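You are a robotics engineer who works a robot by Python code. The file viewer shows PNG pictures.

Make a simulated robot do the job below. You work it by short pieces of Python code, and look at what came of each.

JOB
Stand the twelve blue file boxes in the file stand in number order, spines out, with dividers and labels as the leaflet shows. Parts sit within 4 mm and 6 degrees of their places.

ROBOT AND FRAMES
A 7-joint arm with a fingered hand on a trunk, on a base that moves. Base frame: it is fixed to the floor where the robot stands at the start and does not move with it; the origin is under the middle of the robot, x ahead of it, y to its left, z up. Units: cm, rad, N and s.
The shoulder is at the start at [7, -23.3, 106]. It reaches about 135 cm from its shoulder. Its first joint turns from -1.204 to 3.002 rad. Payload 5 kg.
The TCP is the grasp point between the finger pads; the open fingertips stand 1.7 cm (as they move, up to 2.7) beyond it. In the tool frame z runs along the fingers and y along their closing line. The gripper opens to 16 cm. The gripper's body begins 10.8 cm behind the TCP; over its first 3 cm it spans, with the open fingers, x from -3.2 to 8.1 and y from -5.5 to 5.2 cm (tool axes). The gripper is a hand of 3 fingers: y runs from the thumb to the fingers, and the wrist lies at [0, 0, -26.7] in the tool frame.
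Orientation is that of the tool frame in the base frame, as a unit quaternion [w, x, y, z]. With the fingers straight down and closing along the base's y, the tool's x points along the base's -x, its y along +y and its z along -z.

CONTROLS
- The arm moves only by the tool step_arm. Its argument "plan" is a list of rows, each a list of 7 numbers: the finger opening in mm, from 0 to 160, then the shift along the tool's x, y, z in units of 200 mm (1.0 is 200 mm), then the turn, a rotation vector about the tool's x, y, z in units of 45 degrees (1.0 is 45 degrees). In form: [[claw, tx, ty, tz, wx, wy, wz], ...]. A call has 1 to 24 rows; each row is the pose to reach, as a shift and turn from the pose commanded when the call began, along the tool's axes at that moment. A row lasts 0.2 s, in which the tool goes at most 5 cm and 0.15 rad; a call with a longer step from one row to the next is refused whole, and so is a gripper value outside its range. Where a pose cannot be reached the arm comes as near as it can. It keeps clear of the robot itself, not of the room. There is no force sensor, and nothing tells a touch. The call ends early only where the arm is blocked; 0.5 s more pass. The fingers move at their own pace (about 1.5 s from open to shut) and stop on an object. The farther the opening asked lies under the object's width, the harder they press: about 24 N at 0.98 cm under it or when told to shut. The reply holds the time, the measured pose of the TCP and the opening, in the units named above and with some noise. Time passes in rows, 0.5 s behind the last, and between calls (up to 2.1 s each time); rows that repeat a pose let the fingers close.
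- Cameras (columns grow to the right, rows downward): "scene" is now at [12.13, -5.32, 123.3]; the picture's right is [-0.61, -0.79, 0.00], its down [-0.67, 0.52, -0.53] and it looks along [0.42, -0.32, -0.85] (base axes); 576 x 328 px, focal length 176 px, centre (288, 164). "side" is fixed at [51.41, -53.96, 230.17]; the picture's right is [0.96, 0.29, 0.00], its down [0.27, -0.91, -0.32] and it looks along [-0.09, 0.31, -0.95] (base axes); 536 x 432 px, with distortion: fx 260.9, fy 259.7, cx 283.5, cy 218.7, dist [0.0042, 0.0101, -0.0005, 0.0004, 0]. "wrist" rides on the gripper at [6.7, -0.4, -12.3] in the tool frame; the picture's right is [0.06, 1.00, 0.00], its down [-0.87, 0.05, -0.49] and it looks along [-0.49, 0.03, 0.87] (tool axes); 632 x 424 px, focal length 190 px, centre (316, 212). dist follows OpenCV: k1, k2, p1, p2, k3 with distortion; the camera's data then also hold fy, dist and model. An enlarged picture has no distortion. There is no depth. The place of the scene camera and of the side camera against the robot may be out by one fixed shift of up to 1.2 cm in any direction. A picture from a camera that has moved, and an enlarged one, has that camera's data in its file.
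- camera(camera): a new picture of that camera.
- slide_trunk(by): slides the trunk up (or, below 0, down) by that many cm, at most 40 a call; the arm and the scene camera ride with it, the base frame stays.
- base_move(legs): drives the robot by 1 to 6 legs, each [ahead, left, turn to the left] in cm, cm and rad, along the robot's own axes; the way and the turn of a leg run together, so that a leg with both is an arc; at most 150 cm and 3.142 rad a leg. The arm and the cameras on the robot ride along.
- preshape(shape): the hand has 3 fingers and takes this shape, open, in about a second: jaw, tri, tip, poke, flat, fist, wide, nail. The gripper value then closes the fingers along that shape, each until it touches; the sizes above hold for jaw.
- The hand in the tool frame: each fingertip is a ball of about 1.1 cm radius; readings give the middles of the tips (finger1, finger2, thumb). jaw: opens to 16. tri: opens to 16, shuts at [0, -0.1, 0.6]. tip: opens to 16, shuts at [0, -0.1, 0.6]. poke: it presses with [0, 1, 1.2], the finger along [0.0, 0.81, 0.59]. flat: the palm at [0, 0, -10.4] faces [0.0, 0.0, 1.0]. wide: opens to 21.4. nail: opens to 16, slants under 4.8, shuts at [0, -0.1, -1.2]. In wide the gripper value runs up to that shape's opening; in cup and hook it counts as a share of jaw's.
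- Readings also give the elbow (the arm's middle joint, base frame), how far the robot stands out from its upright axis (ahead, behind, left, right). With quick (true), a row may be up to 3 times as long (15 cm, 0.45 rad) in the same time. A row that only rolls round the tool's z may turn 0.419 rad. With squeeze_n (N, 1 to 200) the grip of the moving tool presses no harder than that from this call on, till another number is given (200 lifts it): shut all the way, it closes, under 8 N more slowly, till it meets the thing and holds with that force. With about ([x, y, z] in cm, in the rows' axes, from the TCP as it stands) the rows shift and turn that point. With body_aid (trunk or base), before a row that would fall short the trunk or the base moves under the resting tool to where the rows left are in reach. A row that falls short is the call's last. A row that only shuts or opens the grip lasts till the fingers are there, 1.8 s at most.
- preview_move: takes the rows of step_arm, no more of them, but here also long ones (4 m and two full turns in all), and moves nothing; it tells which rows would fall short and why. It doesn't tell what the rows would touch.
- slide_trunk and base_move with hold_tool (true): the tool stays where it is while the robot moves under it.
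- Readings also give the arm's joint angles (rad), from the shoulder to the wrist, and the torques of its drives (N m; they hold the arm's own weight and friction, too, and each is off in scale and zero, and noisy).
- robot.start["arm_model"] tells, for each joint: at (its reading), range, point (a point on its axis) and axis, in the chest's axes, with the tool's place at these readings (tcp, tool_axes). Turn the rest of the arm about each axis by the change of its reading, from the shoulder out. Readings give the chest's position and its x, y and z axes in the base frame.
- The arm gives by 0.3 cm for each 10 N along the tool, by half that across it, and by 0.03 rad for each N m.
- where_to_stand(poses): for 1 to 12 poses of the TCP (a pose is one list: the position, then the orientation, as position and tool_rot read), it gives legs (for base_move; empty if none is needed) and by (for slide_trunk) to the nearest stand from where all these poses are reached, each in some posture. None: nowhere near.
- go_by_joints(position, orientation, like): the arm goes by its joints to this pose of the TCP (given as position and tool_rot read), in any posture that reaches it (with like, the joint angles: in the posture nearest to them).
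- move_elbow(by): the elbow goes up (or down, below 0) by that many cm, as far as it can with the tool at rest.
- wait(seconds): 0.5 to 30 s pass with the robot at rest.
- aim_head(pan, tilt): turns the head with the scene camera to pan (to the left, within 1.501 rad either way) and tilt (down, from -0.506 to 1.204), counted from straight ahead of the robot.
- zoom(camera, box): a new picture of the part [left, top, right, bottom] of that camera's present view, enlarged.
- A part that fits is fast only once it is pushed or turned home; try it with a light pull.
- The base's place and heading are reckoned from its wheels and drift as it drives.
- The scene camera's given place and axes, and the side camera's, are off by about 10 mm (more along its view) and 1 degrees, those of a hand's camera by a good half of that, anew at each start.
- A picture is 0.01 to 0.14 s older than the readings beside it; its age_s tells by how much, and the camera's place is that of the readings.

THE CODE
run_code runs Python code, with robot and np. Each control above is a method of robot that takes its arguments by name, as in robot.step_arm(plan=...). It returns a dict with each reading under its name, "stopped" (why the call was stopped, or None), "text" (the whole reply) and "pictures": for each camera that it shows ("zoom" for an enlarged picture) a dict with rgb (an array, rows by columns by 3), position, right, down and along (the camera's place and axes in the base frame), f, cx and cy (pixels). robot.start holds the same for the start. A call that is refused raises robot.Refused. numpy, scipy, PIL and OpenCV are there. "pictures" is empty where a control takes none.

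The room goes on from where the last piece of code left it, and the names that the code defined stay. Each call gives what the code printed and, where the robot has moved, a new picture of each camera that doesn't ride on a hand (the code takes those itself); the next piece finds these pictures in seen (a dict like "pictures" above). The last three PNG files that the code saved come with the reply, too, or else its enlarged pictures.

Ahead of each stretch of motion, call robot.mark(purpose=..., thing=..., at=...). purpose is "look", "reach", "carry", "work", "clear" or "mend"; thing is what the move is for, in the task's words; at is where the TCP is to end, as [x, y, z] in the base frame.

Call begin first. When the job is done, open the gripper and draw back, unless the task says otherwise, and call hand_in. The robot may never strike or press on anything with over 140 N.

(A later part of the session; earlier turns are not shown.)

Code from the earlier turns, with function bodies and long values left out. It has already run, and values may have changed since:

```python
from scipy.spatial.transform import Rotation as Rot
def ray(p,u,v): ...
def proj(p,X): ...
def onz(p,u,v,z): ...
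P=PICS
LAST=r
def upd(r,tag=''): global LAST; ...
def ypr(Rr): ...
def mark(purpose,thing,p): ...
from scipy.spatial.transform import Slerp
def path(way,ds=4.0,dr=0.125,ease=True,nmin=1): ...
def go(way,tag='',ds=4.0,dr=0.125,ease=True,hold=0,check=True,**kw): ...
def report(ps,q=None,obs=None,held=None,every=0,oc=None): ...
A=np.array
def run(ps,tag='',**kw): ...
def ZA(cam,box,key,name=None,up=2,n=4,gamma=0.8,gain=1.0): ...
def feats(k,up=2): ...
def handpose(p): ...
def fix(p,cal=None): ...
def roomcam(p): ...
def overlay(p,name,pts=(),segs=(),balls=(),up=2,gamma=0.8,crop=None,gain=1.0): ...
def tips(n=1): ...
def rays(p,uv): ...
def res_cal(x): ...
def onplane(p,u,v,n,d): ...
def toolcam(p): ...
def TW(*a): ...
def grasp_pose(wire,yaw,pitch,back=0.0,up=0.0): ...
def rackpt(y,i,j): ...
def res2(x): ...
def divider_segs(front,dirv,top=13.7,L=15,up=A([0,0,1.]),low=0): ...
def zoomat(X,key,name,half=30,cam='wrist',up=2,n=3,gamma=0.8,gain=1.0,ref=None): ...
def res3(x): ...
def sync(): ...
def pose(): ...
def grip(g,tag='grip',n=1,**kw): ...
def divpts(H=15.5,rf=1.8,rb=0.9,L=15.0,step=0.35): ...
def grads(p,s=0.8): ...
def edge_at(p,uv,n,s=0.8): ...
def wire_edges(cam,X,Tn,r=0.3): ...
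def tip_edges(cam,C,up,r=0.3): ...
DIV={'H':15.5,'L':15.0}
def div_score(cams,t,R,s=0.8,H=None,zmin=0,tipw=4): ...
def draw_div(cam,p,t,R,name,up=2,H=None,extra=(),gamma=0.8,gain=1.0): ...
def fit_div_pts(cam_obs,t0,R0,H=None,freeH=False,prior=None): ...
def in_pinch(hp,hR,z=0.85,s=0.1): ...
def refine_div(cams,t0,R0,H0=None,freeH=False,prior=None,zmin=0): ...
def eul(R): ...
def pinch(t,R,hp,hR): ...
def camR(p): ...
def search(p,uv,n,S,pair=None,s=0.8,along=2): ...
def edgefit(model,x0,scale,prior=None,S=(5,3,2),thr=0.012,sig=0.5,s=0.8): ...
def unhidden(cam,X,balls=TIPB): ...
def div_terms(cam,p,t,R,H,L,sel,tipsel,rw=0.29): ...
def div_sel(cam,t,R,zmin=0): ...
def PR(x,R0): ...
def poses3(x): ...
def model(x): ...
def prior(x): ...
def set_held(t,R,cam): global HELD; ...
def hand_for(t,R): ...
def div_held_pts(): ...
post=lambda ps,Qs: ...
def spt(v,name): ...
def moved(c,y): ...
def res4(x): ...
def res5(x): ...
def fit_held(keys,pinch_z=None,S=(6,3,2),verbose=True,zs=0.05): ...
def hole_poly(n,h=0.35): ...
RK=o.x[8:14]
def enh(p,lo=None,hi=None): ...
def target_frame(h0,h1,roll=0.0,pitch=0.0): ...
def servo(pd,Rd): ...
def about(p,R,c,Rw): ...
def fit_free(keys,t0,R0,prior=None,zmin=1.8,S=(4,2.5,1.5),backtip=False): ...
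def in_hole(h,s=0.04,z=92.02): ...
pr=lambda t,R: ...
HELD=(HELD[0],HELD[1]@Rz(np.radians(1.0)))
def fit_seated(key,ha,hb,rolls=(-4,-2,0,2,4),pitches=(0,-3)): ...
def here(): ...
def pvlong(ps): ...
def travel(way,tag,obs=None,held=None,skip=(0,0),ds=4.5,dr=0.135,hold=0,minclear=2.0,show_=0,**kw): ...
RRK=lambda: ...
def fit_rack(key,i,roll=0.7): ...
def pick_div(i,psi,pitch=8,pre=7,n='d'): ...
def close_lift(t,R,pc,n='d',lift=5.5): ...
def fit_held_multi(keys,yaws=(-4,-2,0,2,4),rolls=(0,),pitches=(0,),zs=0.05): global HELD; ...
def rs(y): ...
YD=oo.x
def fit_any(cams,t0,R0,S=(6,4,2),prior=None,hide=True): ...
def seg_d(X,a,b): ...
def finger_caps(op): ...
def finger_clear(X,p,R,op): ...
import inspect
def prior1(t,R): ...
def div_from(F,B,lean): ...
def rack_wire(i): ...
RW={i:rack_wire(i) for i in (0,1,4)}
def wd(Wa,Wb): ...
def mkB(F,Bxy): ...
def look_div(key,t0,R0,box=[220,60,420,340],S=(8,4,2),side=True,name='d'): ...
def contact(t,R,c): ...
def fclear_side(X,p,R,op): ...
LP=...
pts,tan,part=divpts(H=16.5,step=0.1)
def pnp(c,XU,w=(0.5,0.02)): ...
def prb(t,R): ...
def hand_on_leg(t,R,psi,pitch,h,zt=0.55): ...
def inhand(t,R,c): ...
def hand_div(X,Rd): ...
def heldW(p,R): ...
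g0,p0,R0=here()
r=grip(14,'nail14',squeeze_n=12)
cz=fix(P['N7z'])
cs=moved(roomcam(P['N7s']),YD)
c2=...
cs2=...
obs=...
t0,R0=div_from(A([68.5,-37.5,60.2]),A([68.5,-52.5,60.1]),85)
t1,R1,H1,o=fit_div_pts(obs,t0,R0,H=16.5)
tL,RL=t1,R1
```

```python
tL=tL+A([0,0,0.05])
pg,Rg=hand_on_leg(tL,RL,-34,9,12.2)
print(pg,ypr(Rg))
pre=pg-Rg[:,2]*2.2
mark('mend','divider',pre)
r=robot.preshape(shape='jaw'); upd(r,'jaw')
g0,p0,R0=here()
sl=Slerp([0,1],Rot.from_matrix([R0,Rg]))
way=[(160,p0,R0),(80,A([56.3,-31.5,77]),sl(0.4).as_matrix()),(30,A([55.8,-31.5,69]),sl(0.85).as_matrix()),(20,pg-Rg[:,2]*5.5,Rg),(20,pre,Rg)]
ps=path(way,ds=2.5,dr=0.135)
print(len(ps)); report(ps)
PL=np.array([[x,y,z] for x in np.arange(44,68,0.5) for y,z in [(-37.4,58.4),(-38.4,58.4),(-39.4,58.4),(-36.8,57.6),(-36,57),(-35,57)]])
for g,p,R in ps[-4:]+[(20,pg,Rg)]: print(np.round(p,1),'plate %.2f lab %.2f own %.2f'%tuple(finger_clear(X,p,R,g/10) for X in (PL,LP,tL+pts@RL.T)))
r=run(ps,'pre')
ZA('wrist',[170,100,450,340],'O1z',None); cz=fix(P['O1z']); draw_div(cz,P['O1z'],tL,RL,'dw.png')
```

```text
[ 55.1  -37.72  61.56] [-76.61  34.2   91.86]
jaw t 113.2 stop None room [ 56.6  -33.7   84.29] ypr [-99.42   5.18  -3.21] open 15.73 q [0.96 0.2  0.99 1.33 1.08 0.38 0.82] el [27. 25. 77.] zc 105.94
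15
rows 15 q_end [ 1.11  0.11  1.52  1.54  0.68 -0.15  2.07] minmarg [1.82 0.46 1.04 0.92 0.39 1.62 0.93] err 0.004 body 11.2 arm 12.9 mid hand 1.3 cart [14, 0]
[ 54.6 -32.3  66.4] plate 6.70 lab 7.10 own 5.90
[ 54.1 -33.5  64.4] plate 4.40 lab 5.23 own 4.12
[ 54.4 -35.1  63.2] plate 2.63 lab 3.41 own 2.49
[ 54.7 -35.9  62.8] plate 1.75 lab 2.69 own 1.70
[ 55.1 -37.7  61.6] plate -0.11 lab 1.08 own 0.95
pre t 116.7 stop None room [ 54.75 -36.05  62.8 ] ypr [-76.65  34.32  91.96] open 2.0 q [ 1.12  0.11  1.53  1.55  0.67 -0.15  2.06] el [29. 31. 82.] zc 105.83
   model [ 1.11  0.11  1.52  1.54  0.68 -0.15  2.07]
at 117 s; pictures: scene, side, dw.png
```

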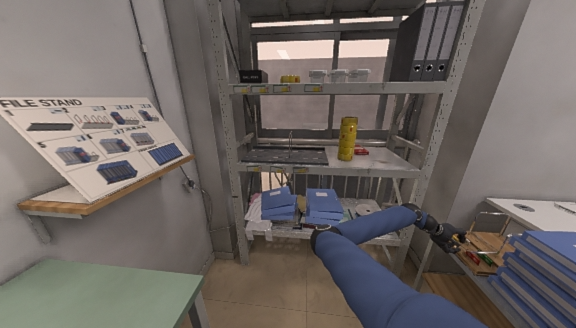

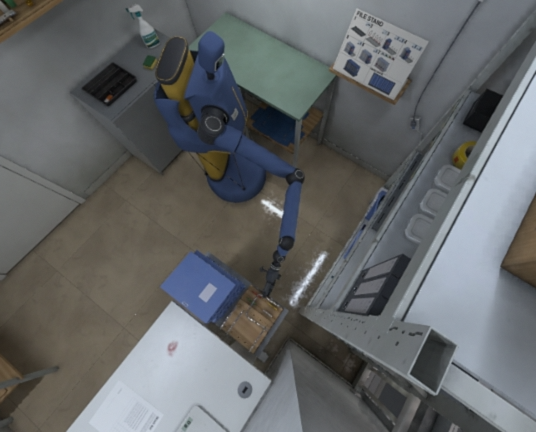

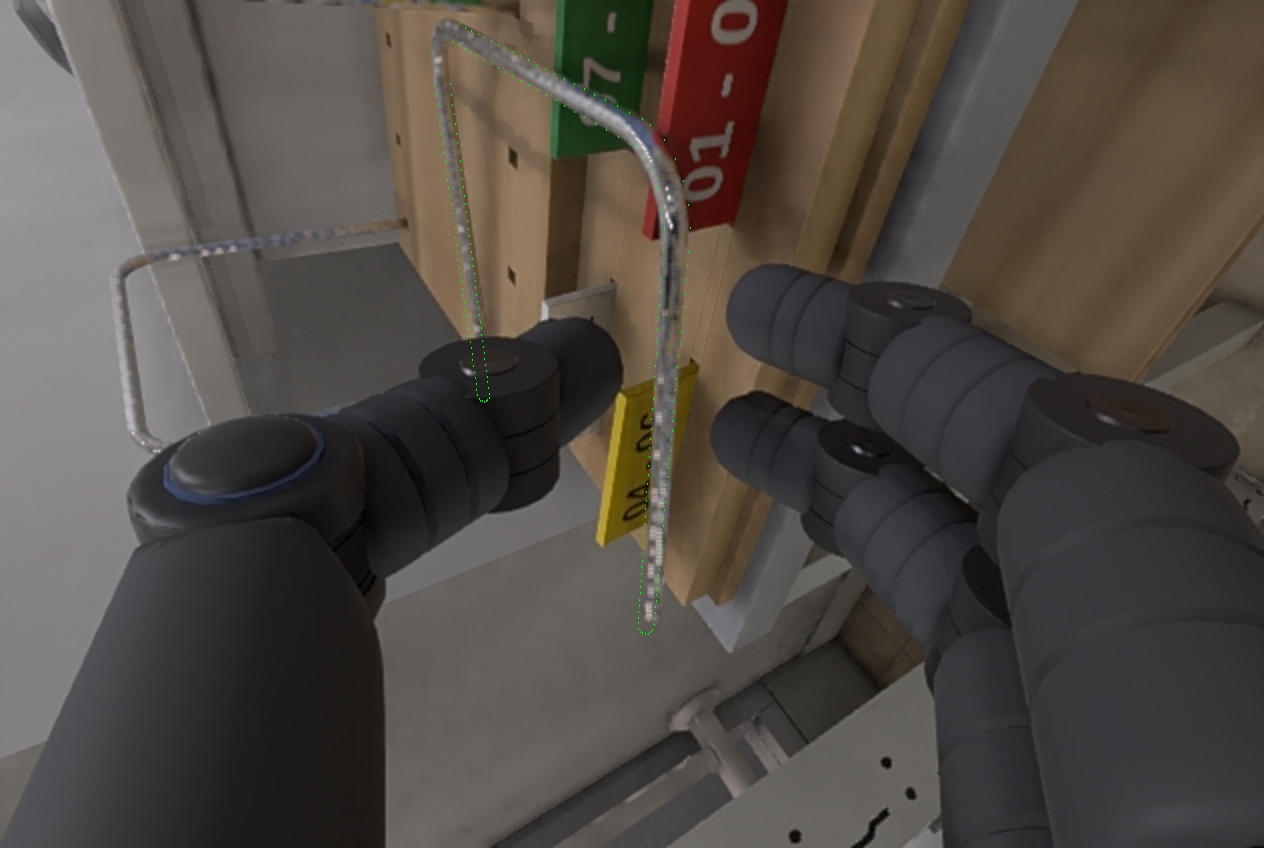

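```python
for i in range(5):
    for row in (0,1): print(i,row,np.round(A(proj(cz,rackpt(RK,i,row))).ravel()[:2]*2,1),end='; ')
c3,o=pnp(cz,[(rackpt(RK,2,0),(513/2,157/2)),(rackpt(RK,3,0),(512/2,275/2)),(rackpt(RK,2,1),(389/2,39/2)),(rackpt(RK,3,1),(398/2,139/2)),(rackpt(RK,4,1),(404/2,224/2))],w=(0.3,0.01)); print('\n',np.round(o.x,3),np.round(o.fun,1))
obsN=[(c3,'f',649/2,618/2),(c3,0,659/2,480/2),(c3,0,671/2,290/2),(c3,2,600/2,109/2),(c3,2,500/2,58/2),(c3,3,444/2,100/2),(c3,3,477/2,325/2)]
for ob_ in (obsN,obsN+obs):
    t1,R1,H1,o=fit_div_pts(ob_,tL,RL,H=16.5)
    print(np.round(t1,2),eul(R1),np.round(t1+R1@A([15,0,0]),2),np.round(o.fun,1)); print(inhand(t1,R1,c3))
t1,R1,H1,o=fit_div_pts(obsN+obs,tL,RL,H=16.5,freeH=True); print(H1,np.round(o.fun,1),inhand(t1,R1,c3))
print(c3['hp'],cz['hp'],here()[1])
```

```text
0 0 [ 520.  -204.2]; 0 1 [ 364.7 -231.6]; 1 0 [517.    3.7]; 1 1 [378.9 -81.7]; 2 0 [514.7 157.6]; 2 1 [390.4  39.7]; 3 0 [512.9 276.2]; 3 1 [399.9 139.9]; 4 0 [511.6 370.4]; 4 1 [407.9 224. ]; 
 [0.04 0.01 0.06 0.   0.   0.  ] [ 0.1 -0.1 -0.4  0.3 -0.3 -0.1 -0.1  0.1  0.8 -0.2  0.1  0.   0.2  0.3  0.3  0.1]
[ 67.35 -37.27  60.24] [-84.54   0.06  85.85] [ 68.77 -52.21  60.23] [-0.2  0.6 -0.9 -0.7 -0.3 -0.6  0.6  0.8 -0.9  0.  -0.  -0.1 -0.   0.   0.   0. ]
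{'h': np.float64(12.16), 'y': np.float64(0.02), 'z': np.float64(2.95), 'ypr': array([-34.09,   8.87,   0.85])}
[ 67.34 -37.18  60.31] [-85.15   0.22  85.56] [ 68.6  -52.12  60.25] [  2.3   4.2   0.9   0.4   1.5  -2.1   2.2   0.7  -0.2  -1.9  -1.7   0.5  -0.5  -3.4  -4.5 -11.8  -4.   -0.1  -7.2  -0.5  -0.1  -0.3  -5.1  -8.3  -4.7   5.6
   3.4  -0.   -0.   -0.1  -0.1  -0.   -0.    0. ]
{'h': np.float64(12.2), 'y': np.float64(0.04), 'z': np.float64(2.69), 'ypr': array([-33.89,   9.53,   0.76])}
16.724241421720702 [ 3.4  7.1  0.7  1.   1.1 -0.1  4.5  0.2  1.4 -1.7 -1.8  0.3  2.6  0.2 -5.  -3.6 -4.2 -0.   0.  -0.5  0.1 -0.3 -5.7 -5.3 -1.2  5.5  2.9  0.1 -0.  -0.1 -0.1
 -0.  -0.   0.2] {'h': np.float64(12.37), 'y': np.float64(0.04), 'z': np.float64(2.69), 'ypr': array([-33.86,   9.75,   0.94])}
[ 54.71 -36.07  62.81] [ 54.69 -36.1   62.8 ] [ 54.67 -35.95  62.8 ]
at 117 s; pictures: none, as the robot has not moved
```

```python
def plane_of(c,uv1,uv2):
    r1=ray(c,*uv1); r2=ray(c,*uv2)
    d1=r1[1] if isinstance(r1,tuple) else r1; d2=r2[1] if isinstance(r2,tuple) else r2
    n=np.cross(d1,d2); n/=np.linalg.norm(n); return n,n@A(c['position'])
ZA('side',[255,290,287,314],'O1s','o1s.png')
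n1,d1=plane_of(c3,(659/2,480/2),(671/2,290/2)); n2,d2=plane_of(cs2,(460/2,257/2),(600/2,342/2)); n3,d3=plane_of(c2,(340/2,579/2),(640/2,512/2))
for nm,(na,da),(nb,db) in [('wrist-side',(n1,d1),(n2,d2)),('wrist-wrist',(n1,d1),(n3,d3))]:
    X=np.linalg.solve(A([na,nb,[1,0,0]]),A([da,db,55.2])); print(nm,np.round(X,2),np.round((X-c3['hp'])@c3['hR'],2))
n4,d4=plane_of(cs2,(320/2,536/2),(440/2,611/2))
for X in (onz(cs2,460/2,257/2,61.3),onz(cs2,600/2,342/2,60.7),onz(cs2,320/2,536/2,61.3),onz(cs2,440/2,611/2,60.7),onz(cs2,350/2,300/2,61.5),onz(cs2,280/2,420/2,61.5),onz(cs2,677/2,391/2,60.2),onz(cs2,523/2,662/2,60.2)):
    print(np.round(X,2),np.round((X-t1)@R1,2))
```

```text
wrist-side [ 55.2  -38.19  61.3 ] [0.01 0.02 2.65]
wrist-wrist [ 55.2  -38.19  61.3 ] [0.01 0.02 2.65]
[ 54.52 -38.26  61.3 ] [-0.01 -0.01 13.07]
[ 62.92 -37.45  60.7 ] [-0.11  0.08  4.61]
[ 56.85 -53.22  61.3 ] [15.1   0.13 12.  ]
[ 63.91 -52.58  60.7 ] [15.05  0.12  4.88]
[ 51.17 -43.27  61.5 ] [ 4.7  -0.1  16.83]
[ 51.82 -50.    61.5 ] [11.46 -0.07 16.75]
[ 67.57 -37.1   60.2 ] [-0.08 -0.03 -0.08]
[ 68.75 -52.12  60.2 ] [14.99  0.02  0.  ]
at 117 s; pictures: o1s.png
```

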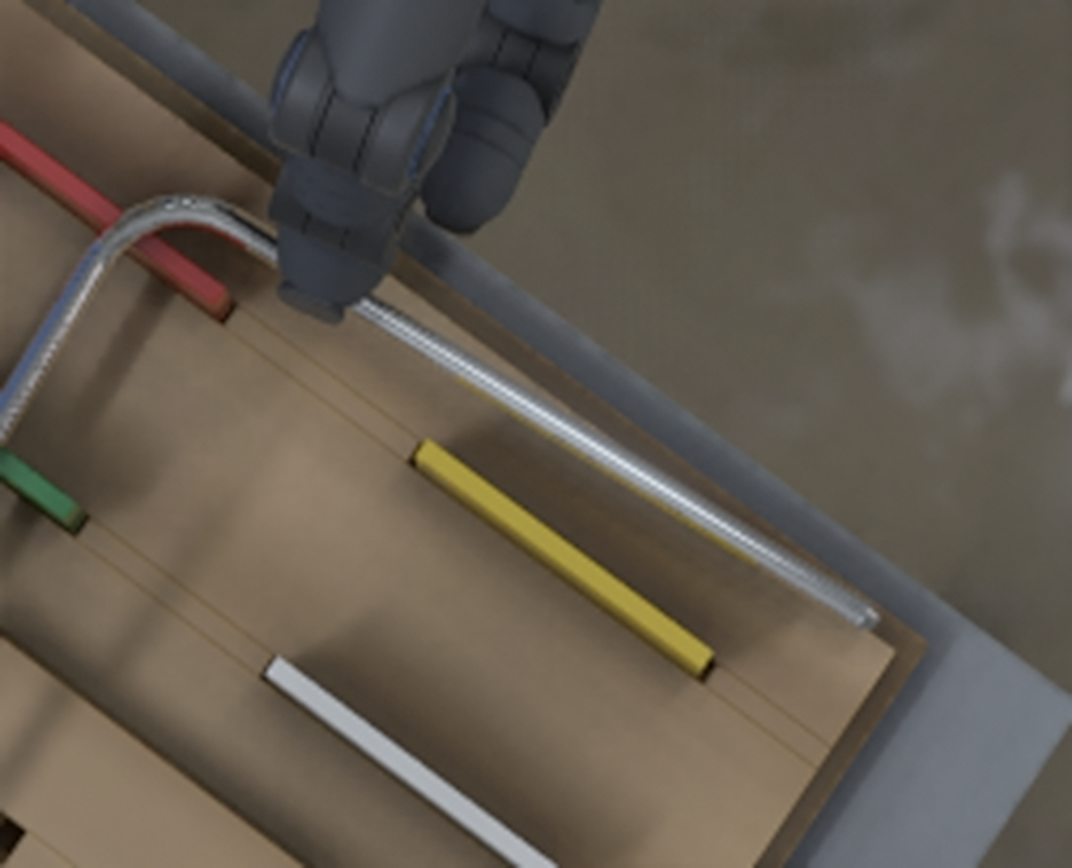

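```python
co=moved(roomcam(P['O1s']),YD); 
for k in ('position',): co[k]=A(co[k])+(A(cs2['position'])-A(cs['position']))
ft=[A([1.5,2.1,0.6]),A([-1.5,2.1,0.6]),A([0,-2.2,0.5])]; print(LAST['fingertips'])
overlay_pts=[c3['hp']+c3['hR']@f_ for f_ in ft]
for X in overlay_pts: print(np.round(X,2),np.round(A(proj(co,X)).ravel()[:2]*2,1))
Xw=A([55.2,-38.19,61.3]); print('wire',np.round(A(proj(co,Xw)).ravel()[:2]*2,1),np.round(A(proj(co,Xw+RL[:,2]*-4)).ravel()[:2]*2,1))
print('scale px/cm',np.linalg.norm(A(proj(co,Xw)).ravel()[:2]-A(proj(co,Xw+A([1,0,0]))).ravel()[:2])*2)
```

```text
[[1.49, 2.12, 0.63], [-1.45, 2.05, 0.64], [-0.08, -2.26, 0.5]]
[ 53.15 -35.7   60.69] [333.4 119. ]
[ 56.08 -35.06  60.78] [468.3 179.1]
[ 55.02 -37.69  64.34] [338.2 252. ]
wire [339.4 283.6] [509.6 389.5]
scale px/cm 50.08859177967968
at 117 s; pictures: none, as the robot has not moved
```

```python
DIV['H']=16.7
pts,tan,part=divpts(H=16.7,step=0.1)
tL,RL,_,o=fit_div_pts(obsN+obs,tL,RL,H=16.7)
g0,p0,R0=here()
p1=p0+R0@A([0,-0.22,2.02])
mark('mend','divider',p1)
r=go([(20,p1,R0)],'at',ds=0.8)
r=grip(0,'close',squeeze_n=6)
print(LAST['fingertips'],LAST['opening'])
ZA('wrist',[170,100,450,340],'O2z','o2.png'); ZA('side',[255,290,287,314],'O2s','o2s.png')
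cz=fix(P['O2z']); print(inhand(tL,RL,dict(hp=cz['hp']+(c3['hp']-fix(P['O1z'])['hp']),hR=cz['hR'])))
```

```text
at t 117.8 stop None room [ 55.14 -37.73  61.82] ypr [-76.47  34.32  92.01] open 2.01 q [ 1.11  0.14  1.54  1.51  0.66 -0.15  2.07] el [29. 30. 81.] zc 105.83
   model [ 1.1   0.14  1.54  1.5   0.66 -0.14  2.07]
close t 119.1 stop None room [ 55.1  -37.74  61.82] ypr [-76.47  34.32  92.01] open 0.02 q [ 1.11  0.14  1.54  1.51  0.66 -0.15  2.07] el [29. 30. 81.] zc 105.83
   model [ 1.1   0.14  1.54  1.5   0.66 -0.14  2.07]
[[1.45, 1.09, 0.71], [-1.52, 0.93, 0.56], [-0.02, -1.05, 0.55]] 0.02
{'h': np.float64(12.34), 'y': np.float64(0.09), 'z': np.float64(0.71), 'ypr': array([-33.69,   9.71,   1.06])}
at 119 s; pictures: scene, side, o2.png, o2s.png
```

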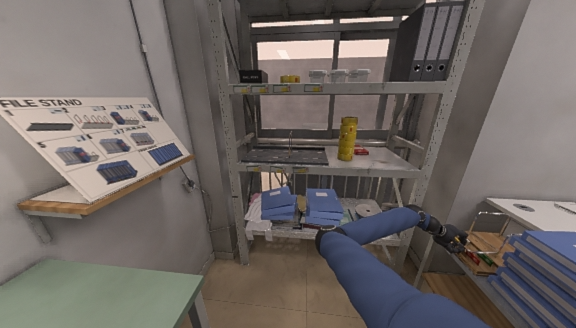

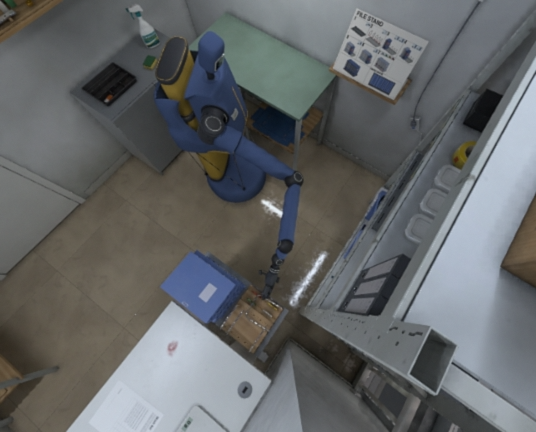

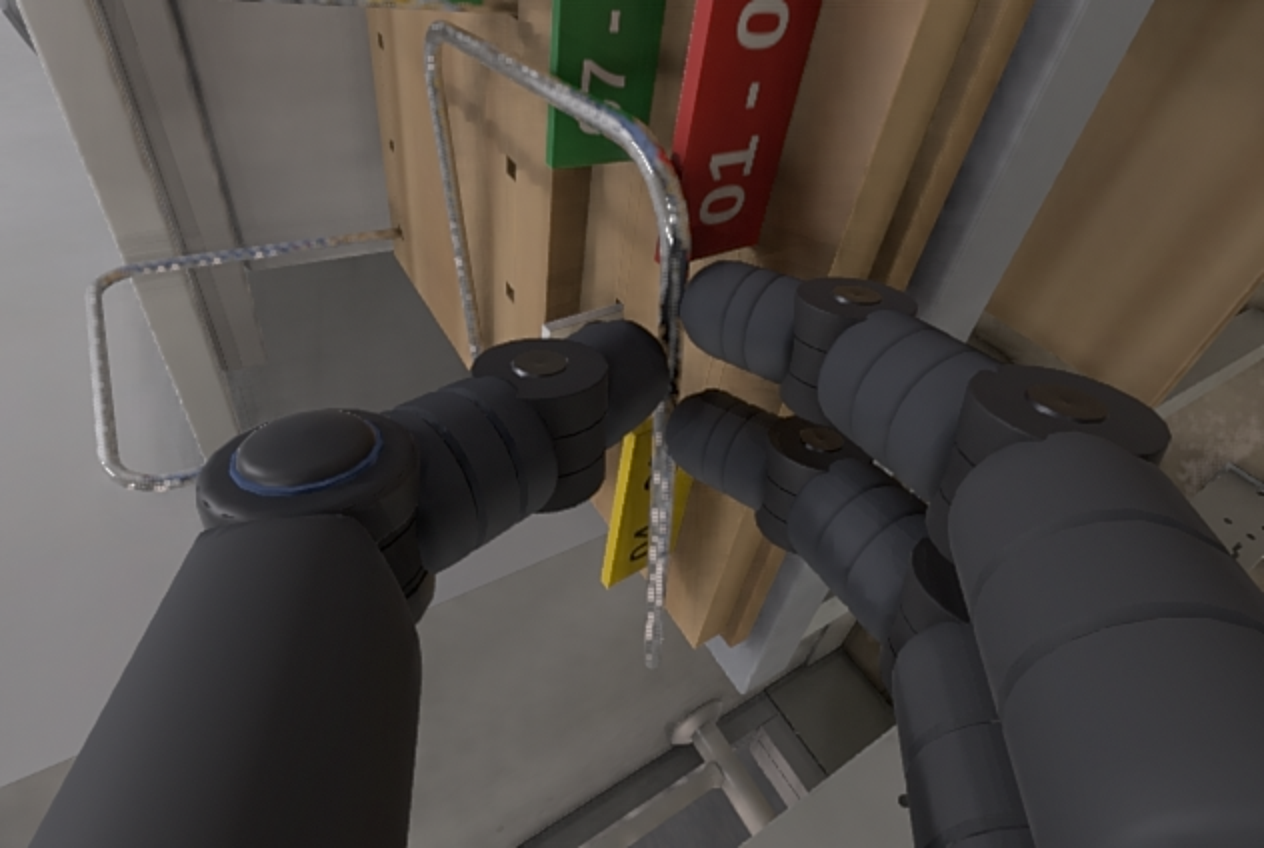

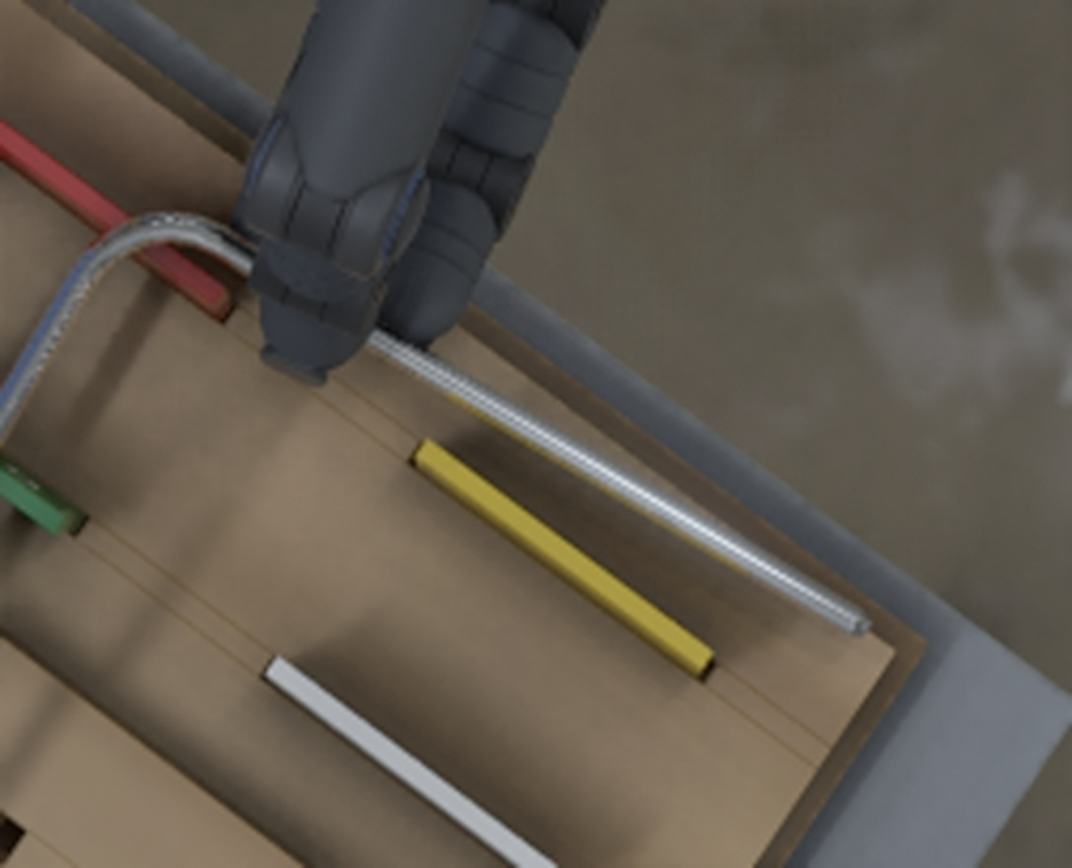

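```python
g0,p0,R0=here()
p1=p0+R0@A([0,0.05,0.55])
mark('mend','divider',p1)
r=run([(13,p0,R0),(13,p0+R0@A([0,0.05,0.3]),R0),(13,p1,R0)],'deeper')
print(LAST['fingertips'],LAST['opening'])
ZA('wrist',[170,100,450,340],'O3z','o3.png'); ZA('side',[255,290,287,314],'O3s','o3s.png')
```

```text
deeper t 120.8 stop None room [ 55.2  -38.    61.54] ypr [-76.65  34.32  91.96] open 1.29 q [ 1.1   0.14  1.54  1.5   0.66 -0.15  2.07] el [29. 30. 81.] zc 105.83
   model [ 1.1   0.15  1.55  1.49  0.65 -0.14  2.08]
[[1.57, 1.81, 0.68], [-1.52, 1.59, 0.65], [-0.01, -1.78, 0.46]] 1.29
at 121 s; pictures: scene, side, o3.png, o3s.png
```

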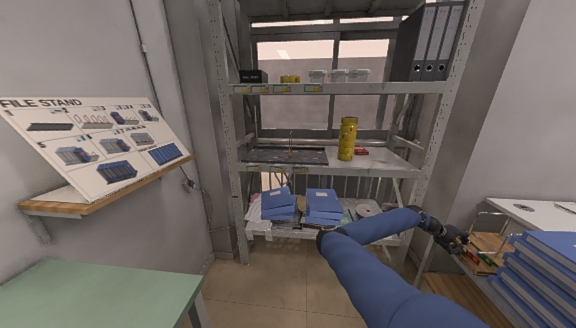

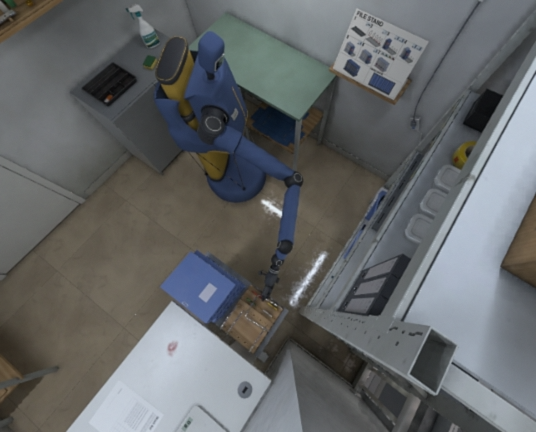

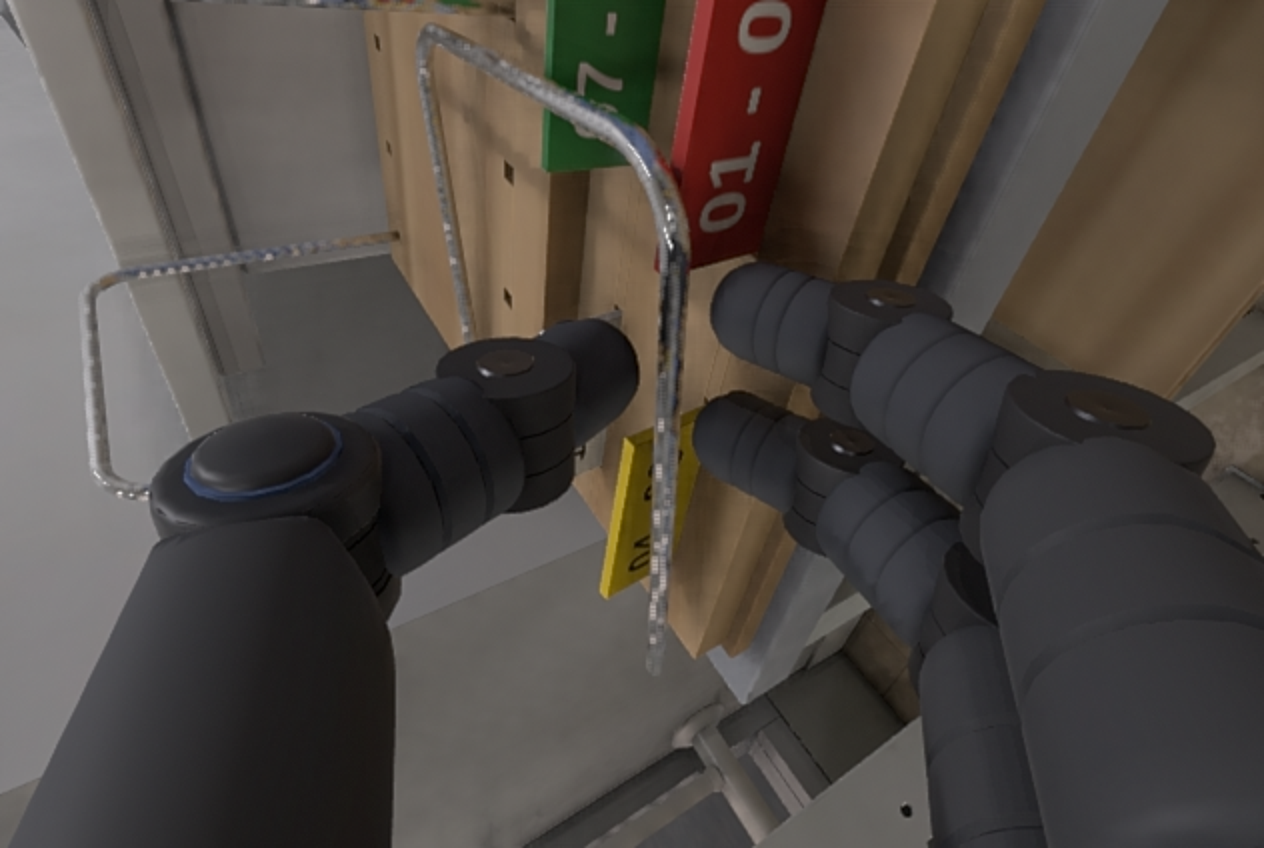

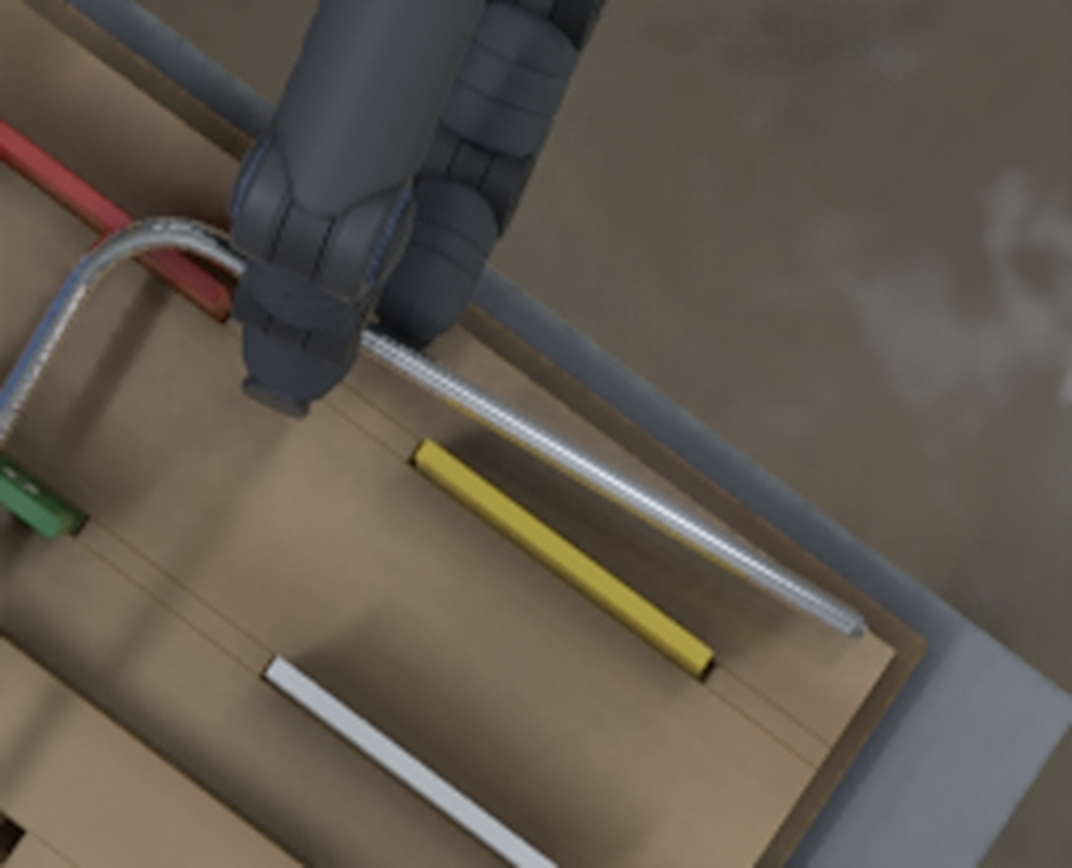

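```python
dS=A(cs2['position'])-A(cs['position'])
def sidecam(key):
    c=moved(roomcam(P[key]),YD); c['position']=A(c['position'])+dS; return c
def legz(cw,w1,w2,cs_,s1,s2):
    n1,d1=plane_of(cw,(w1[0]/2,w1[1]/2),(w2[0]/2,w2[1]/2)); n2,d2=plane_of(cs_,(s1[0]/2,s1[1]/2),(s2[0]/2,s2[1]/2))
    out=[]
    for x in (1.5,0,-1.5):
        X=np.linalg.solve(A([n1,n2,cw['hR'][:,0]]),A([d1,d2,cw['hR'][:,0]@cw['hp']+x])); out.append((X-cw['hp'])@cw['hR'])
    return np.round(out,2)
for key,holes,w,s in [('O1',[(513,157),(512,275),(389,39),(398,139)],((659,480),(671,290)),((400,327),(850,612))),
                      ('O2',[(511,167),(510,292),(381,41),(391,145)],((657,540),(673,300)),((400,350),(850,620))),
                      ('O3',[(509,172),(508,297),(378,42),(389,147)],((660,540),(672,300)),((400,355),(850,625)))]:
    cw,o=pnp(fix(P[key+'z']),[(X,(u/2,v/2)) for X,(u,v) in zip([rackpt(RK,2,0),rackpt(RK,3,0),rackpt(RK,2,1),rackpt(RK,3,1)],holes)],w=(0.3,0.01))
    print(key,np.round(cw['hp'],2),legz(cw,w[0],w[1],sidecam(key+'s'),s[0],s[1]).tolist())
```

```text
O1 [ 54.69 -36.05  62.79] [[1.5, -0.0, 2.51], [0.0, 0.02, 2.78], [-1.5, 0.05, 3.04]]
O2 [ 55.13 -37.77  61.91] [[1.5, -0.01, 0.91], [0.0, 0.01, 1.13], [-1.5, 0.03, 1.35]]
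O3 [ 55.11 -38.09  61.7 ] [[1.5, -0.04, 0.6], [0.0, 0.0, 0.84], [-1.5, 0.05, 1.08]]
at 121 s; pictures: none, as the robot has not moved
```

```python
g0,p0,R0=here()
p1=p0+R0@A([0,0.0,0.47])
mark('mend','divider',p1)
r=run([(13,p1,R0)],'deeper')
r=grip(0,'close',squeeze_n=6)
print(LAST['fingertips'],LAST['opening'])
ZA('wrist',[170,100,450,340],'O4z','o4.png'); ZA('side',[255,290,287,314],'O4s','o4s.png')
```

```text
deeper t 121.3 stop None room [ 55.35 -38.44  61.35] ypr [-76.65  34.32  91.96] open 1.28 q [ 1.1   0.15  1.55  1.49  0.65 -0.14  2.08] el [29. 29. 81.] zc 105.83
   model [ 1.1   0.15  1.55  1.48  0.65 -0.14  2.08]
close t 122.4 stop None room [ 55.33 -38.45  61.31] ypr [-76.47  34.32  92.01] open 0.12 q [ 1.1   0.15  1.55  1.49  0.65 -0.15  2.08] el [29. 29. 81.] zc 105.83
   model [ 1.1   0.15  1.55  1.48  0.65 -0.14  2.08]
[[1.56, 1.11, 0.54], [-1.49, 1.27, 0.63], [-0.02, -1.2, 0.43]] 0.12
at 122 s; pictures: scene, side, o4.png, o4s.png
```

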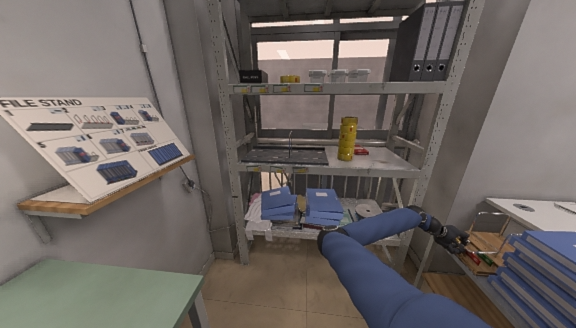

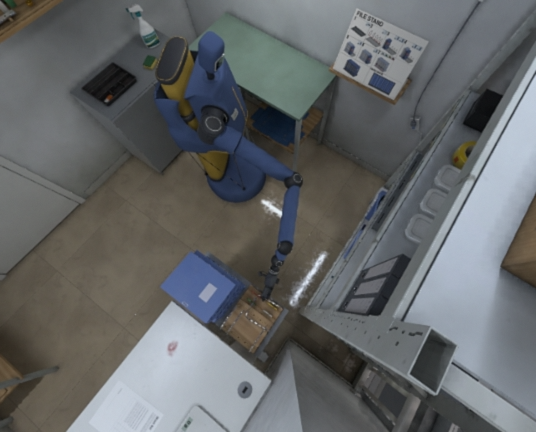

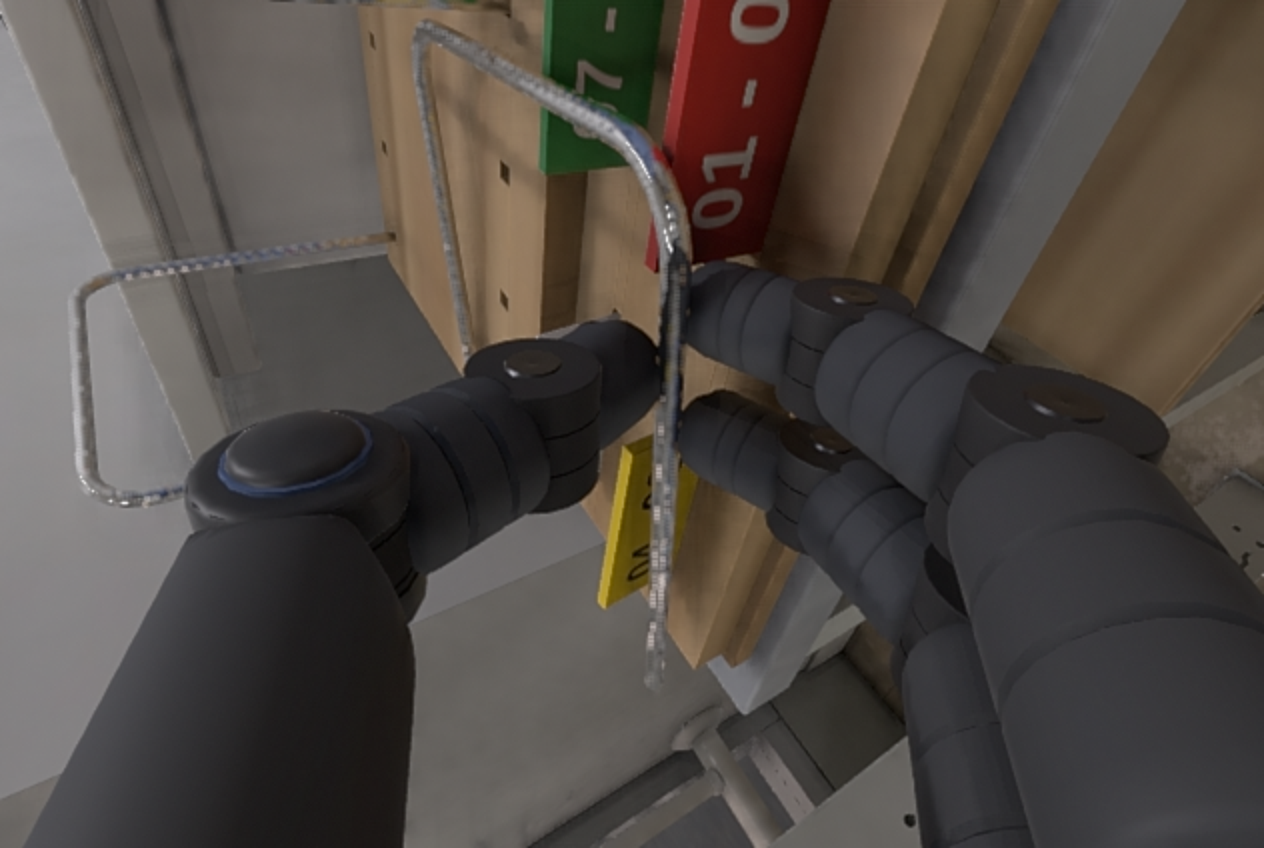

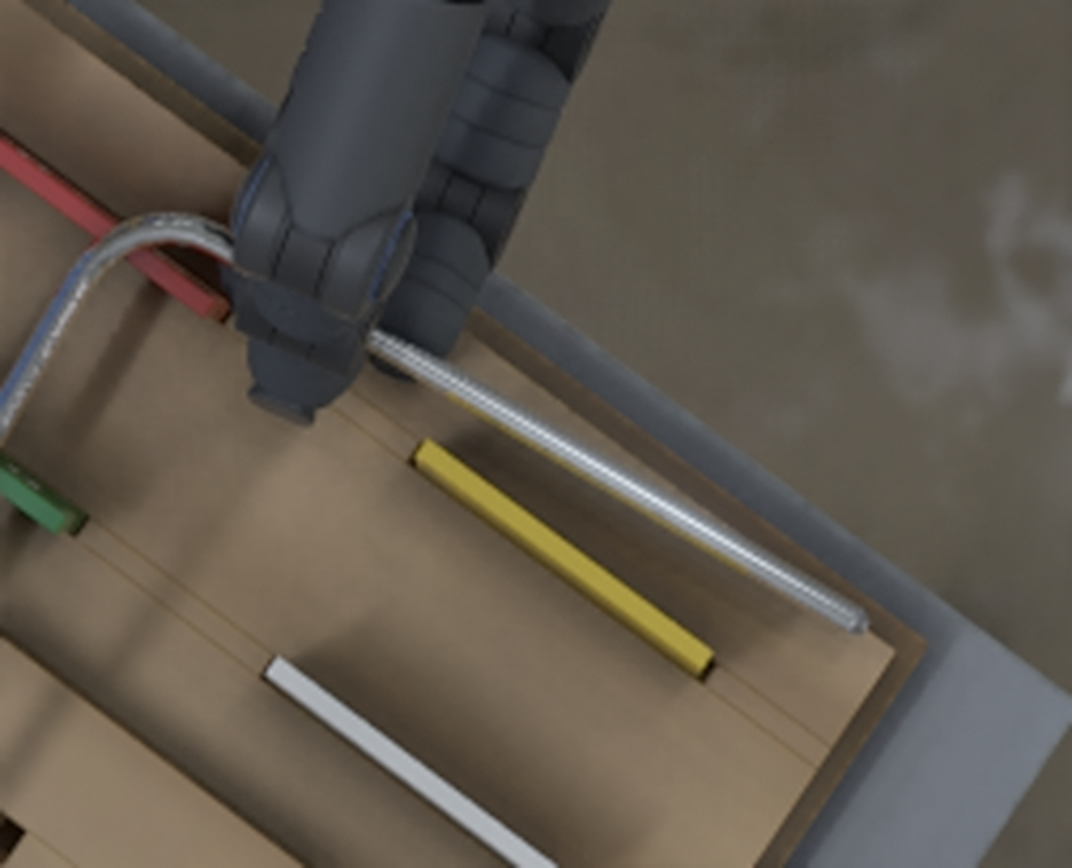

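```python
holes=[(505,172),(504,300),(373,39),(384,148)]
cw,o=pnp(fix(P['O4z']),[(X,(u/2,v/2)) for X,(u,v) in zip([rackpt(RK,2,0),rackpt(RK,3,0),rackpt(RK,2,1),rackpt(RK,3,1)],holes)],w=(0.3,0.01))
c4s=sidecam('O4s')
print(np.round(cw['hp'],2),legz(cw,(661,540),(673,300),c4s,(400,352),(850,618)).tolist())
obsN=[(cw,'f',655/2,680/2),(cw,0,661/2,540/2),(cw,0,673/2,300/2),(cw,2,600/2,119/2),(cw,2,500/2,66/2),(cw,3,424/2,100/2),(cw,3,464/2,340/2)]
t1,R1,H1,o=fit_div_pts(obsN,tL,RL); print('single',inhand(t1,R1,cw),np.round(o.fun,1))
t1,R1,H1,o=fit_div_pts(obsN+[(c4s,0,400/2,352/2),(c4s,0,800/2,588/2),(c4s,'f',849/2,617/2),(c4s,2,30/2,370/2)],tL,RL); print('multi',inhand(t1,R1,cw),np.round(o.fun,1))
tL,RL=t1,R1; print(np.round(tL,2),eul(RL),np.round(tL+RL@A([15,0,0]),2))
set_held(tL,RL,cw); dH=cw['hp']-here()[1]; dRH=cw['hR']@here()[2].T; print(dH)
def div_B(B,yaw,pitch,lean):
    R=Rot.from_euler('ZYX',[yaw,pitch,lean],degrees=True).as_matrix(); return A(B)-R@A([15,0,0]),R
B0=tL+RL@A([15,0,0])
keysB=[((B0[0]-0.5,-52.9,60.3),-86,3,77),((66.3,-53.3,60.25),-86,7,60),((64.2,-53.7,60.2),-85,8.5,42),((61.8,-54,60.15),-82,8,24),((60.2,-54,60.12),-78,6,9),((59.6,-54,60.12),-75,5,0)]
way=[]
for B,y_,p_,l_ in keysB:
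    p,R=hand_for(*div_B(B,y_,p_,l_)); way.append((0,p-dH,dRH.T@R))
ps=path([here()]+way,ds=1.2,dr=0.09)
for g,p,R in ps:
    Wk=heldW(p+dH,dRH@R)
    print(np.round(p,1),ypr(R),'i1 %.1f i4 %.1f lab %.1f'%(wd(Wk,RW[1]),wd(Wk,RW[4]),wd(Wk,LP)+0.3),'B',np.round(Wk[(pts[:,0]>14.9)&(pts[:,2]<0.15)][0],2),'F',np.round(Wk[0],1),'hand lab %.1f pl %.1f'%(finger_clear(LP,p,R,0.2),finger_clear(PL,p,R,0.2)))
report(ps)
```

```text
[ 55.33 -38.55  61.35] [[1.5, -0.04, -0.02], [0.0, 0.0, 0.21], [-1.5, 0.05, 0.44]]
single {'h': np.float64(12.09), 'y': np.float64(0.02), 'z': np.float64(0.44), 'ypr': array([-33.79,   8.39,   1.69])} [ 0.2 -0.7  1.1  0.5  0.6  1.  -1.  -1.2  1.3 -0.  -0.1 -0.   0.   0.1  0.   0. ]
multi {'h': np.float64(12.02), 'y': np.float64(0.0), 'z': np.float64(0.23), 'ypr': array([-33.51,   8.71,   1.93])} [ 1.5  3.   1.3  0.9 -0.3  2.   1.1 -2.8  2.3 -0.8 -1.1  2.2 -0.9  0.   1.1 -0.1 -0.1 -0.  -0.   0.1 -0.   0. ]
[ 67.28 -37.44  60.22] [-83.84   0.36  85.25] [ 68.89 -52.35  60.13]
[ 0.05 -0.06  0.12]
[ 55.4 -38.5  61.8] [-78.2   35.    89.78] i1 0.4 i4 1.7 lab 0.6 B [ 68.76 -52.47  60.17] F [ 67.3 -37.5  60.4] hand lab -0.1 pl 0.8
[ 55.6 -38.6  62.9] [-81.6   36.48  85.42] i1 0.4 i4 1.9 lab 1.2 B [ 68.57 -52.71  60.25] F [ 67.3 -37.8  60.8] hand lab -0.1 pl 1.9
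[ 55.6 -38.7  64.1] [-85.09  37.75  80.56] i1 0.4 i4 2.1 lab 1.2 B [ 68.23 -52.91  60.32] F [ 67.2 -38.   61.2] hand lab 0.7 pl 3.0
[ 55.4 -38.9  65.2] [-88.13  38.72  75.05] i1 0.3 i4 2.1 lab 1.2 B [ 67.82 -52.97  60.32] F [ 66.7 -38.1  61.4] hand lab 1.9 pl 4.1
[ 55.2 -39.2  66.3] [-91.25  39.44  69.52] i1 0.1 i4 2.2 lab 1.2 B [ 67.24 -53.1   60.33] F [ 66.2 -38.2  61.7] hand lab 3.0 pl 5.1
[ 55.  -39.5  67.4] [-94.61  39.93  63.66] i1 0.0 i4 2.3 lab 1.1 B [ 66.59 -53.24  60.33] F [ 65.5 -38.4  62. ] hand lab 3.8 pl 6.2
[ 54.9 -39.8  68.5] [-98.09  39.86  57.28] i1 0.2 i4 2.3 lab 1.1 B [ 66.03 -53.35  60.31] F [ 65.  -38.5  62.2] hand lab 4.6 pl 7.1
[ 54.9 -40.1  69.4] [-101.14   39.07   51.02] i1 0.4 i4 2.5 lab 1.1 B [ 65.52 -53.48  60.35] F [ 64.4 -38.7  62.3] hand lab 5.4 pl 8.0
[ 55.  -40.4  70.3] [-104.01   38.02   44.91] i1 0.7 i4 2.7 lab 1.1 B [ 64.95 -53.61  60.37] F [ 63.7 -38.8  62.4] hand lab 6.2 pl 8.9
[ 55.  -40.7  71.1] [-106.69   36.75   38.96] i1 1.1 i4 3.1 lab 1.1 B [ 64.31 -53.7   60.31] F [ 63.  -38.9  62.5] hand lab 6.9 pl 9.7
[ 55.  -40.8  71.7] [-108.52   34.83   33.55] i1 1.6 i4 3.4 lab 1.1 B [ 63.71 -53.79  60.31] F [ 62.3 -39.   62.5] hand lab 7.5 pl 10.3
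[ 55.1 -41.   72.3] [-109.86   32.65   28.46] i1 2.2 i4 3.9 lab 1.0 B [ 63.09 -53.9   60.37] F [ 61.4 -39.1  62.5] hand lab 8.1 pl 10.9
[ 55.1 -41.2  72.8] [-110.94   30.39   23.56] i1 2.9 i4 4.4 lab 1.0 B [ 62.44 -53.99  60.37] F [ 60.6 -39.3  62.5] hand lab 8.5 pl 11.4
[ 55.1 -41.2  73.1] [-111.77   28.05   18.81] i1 3.6 i4 4.9 lab 0.8 B [ 61.76 -54.02  60.24] F [ 59.7 -39.3  62.3] hand lab 8.8 pl 11.7
[ 55.2 -41.2  73.3] [-111.77   25.1    14.79] i1 4.4 i4 5.4 lab 0.6 B [ 61.23 -54.07  60.23] F [ 58.9 -39.4  62.1] hand lab 9.0 pl 11.9
[ 55.3 -41.   73.4] [-111.55   22.16   10.86] i1 5.2 i4 5.8 lab 0.6 B [ 60.75 -54.05  60.23] F [ 58.1 -39.4  62. ] hand lab 9.2 pl 12.1
[ 55.5 -40.8  73.4] [-111.12   19.24    6.99] i1 6.0 i4 6.1 lab 1.1 B [ 60.29 -54.02  60.22] F [ 57.3 -39.4  61.8] hand lab 9.3 pl 12.2
[ 55.7 -40.6  73.4] [-110.32   16.29    3.3 ] i1 6.8 i4 6.4 lab 1.7 B [ 59.92 -54.02  60.23] F [ 56.5 -39.5  61.7] hand lab 9.4 pl 12.2
[ 55.9 -40.4  73.4] [-109.51   13.95    0.38] i1 7.5 i4 5.8 lab 2.1 B [ 59.7  -54.01  60.22] F [ 56.  -39.5  61.6] hand lab 9.4 pl 12.2
[ 56.  -40.3  73.3] [-109.06   12.79   -1.08] i1 7.8 i4 5.5 lab 1.8 B [ 59.6  -54.01  60.22] F [ 55.7 -39.6  61.5] hand lab 9.4 pl 12.2
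rows 20 q_end [1.05 0.38 1.16 0.94 1.21 0.5  1.14] minmarg [1.73 0.57 1.03 0.9  0.24 1.5  0.95] err 0.004 body 12.6 arm 8.2 mid hand 0.3 cart [0, 0]
at 122 s; pictures: none, as the robot has not moved
```

```python
keysB=[((B0[0]-0.1,-52.5,60.25),-85,3,77),((66.9,-53.0,60.2),-86,7,60),((64.5,-53.6,60.1),-85,8.5,42),((61.9,-54,60.08),-82,8,24),((60.2,-54,60.05),-78,6,9),((59.6,-54,60.05),-75,5,0)]
way=[]
for B,y_,p_,l_ in keysB:
    p,R=hand_for(*div_B(B,y_,p_,l_)); way.append((0,p-dH,dRH.T@R))
ps=path([here()]+way,ds=1.2,dr=0.09)
print([round(wd(heldW(p+dH,dRH@R),RW[1]),1) for g,p,R in ps],[round(wd(heldW(p+dH,dRH@R),RW[4]),1) for g,p,R in ps])
mark('mend','divider',ps[12][1])
r=run(ps[:13],'up1',squeeze_n=15)
print(LAST['fingertips'],LAST['opening'])
ZA('wrist',[170,60,450,340],'O5z',None); cz=fix(P['O5z'])
draw_div(cz,P['O5z'],cz['hp']+cz['hR']@HELD[0],cz['hR']@HELD[1],'dw.png'); ZA('side',[225,275,315,348],'O5s','o5s.png')
```

```text
[np.float64(0.5), np.float64(0.7), np.float64(0.7), np.float64(0.7), np.float64(0.7), np.float64(0.7), np.float64(0.8), np.float64(0.9), np.float64(1.2), np.float64(1.4), np.float64(1.8), np.float64(2.4), np.float64(3.0), np.float64(3.7), np.float64(4.4), np.float64(5.2), np.float64(6.0), np.float64(6.8), np.float64(7.5), np.float64(7.8)] [np.float64(1.7), np.float64(1.7), np.float64(1.7), np.float64(1.8), np.float64(1.9), np.float64(2.0), np.float64(2.1), np.float64(2.2), np.float64(2.5), np.float64(2.9), np.float64(3.3), np.float64(3.8), np.float64(4.3), np.float64(4.9), np.float64(5.3), np.float64(5.7), np.float64(6.1), np.float64(6.4), np.float64(5.8), np.float64(5.5)]
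up1 t 125.6 stop None room [ 55.22 -41.22  72.87] ypr [-110.95   30.32   23.43] open 0.12 q [1.21 0.39 1.28 1.03 1.21 0.39 1.43] el [34. 17. 89.] zc 105.81
   model [1.21 0.4  1.29 1.   1.21 0.4  1.44]
[[1.56, 1.11, 0.54], [-1.47, 1.11, 0.6], [-0.04, -1.14, 0.33]] 0.12
at 126 s; pictures: scene, side, dw.png, o5s.png
```

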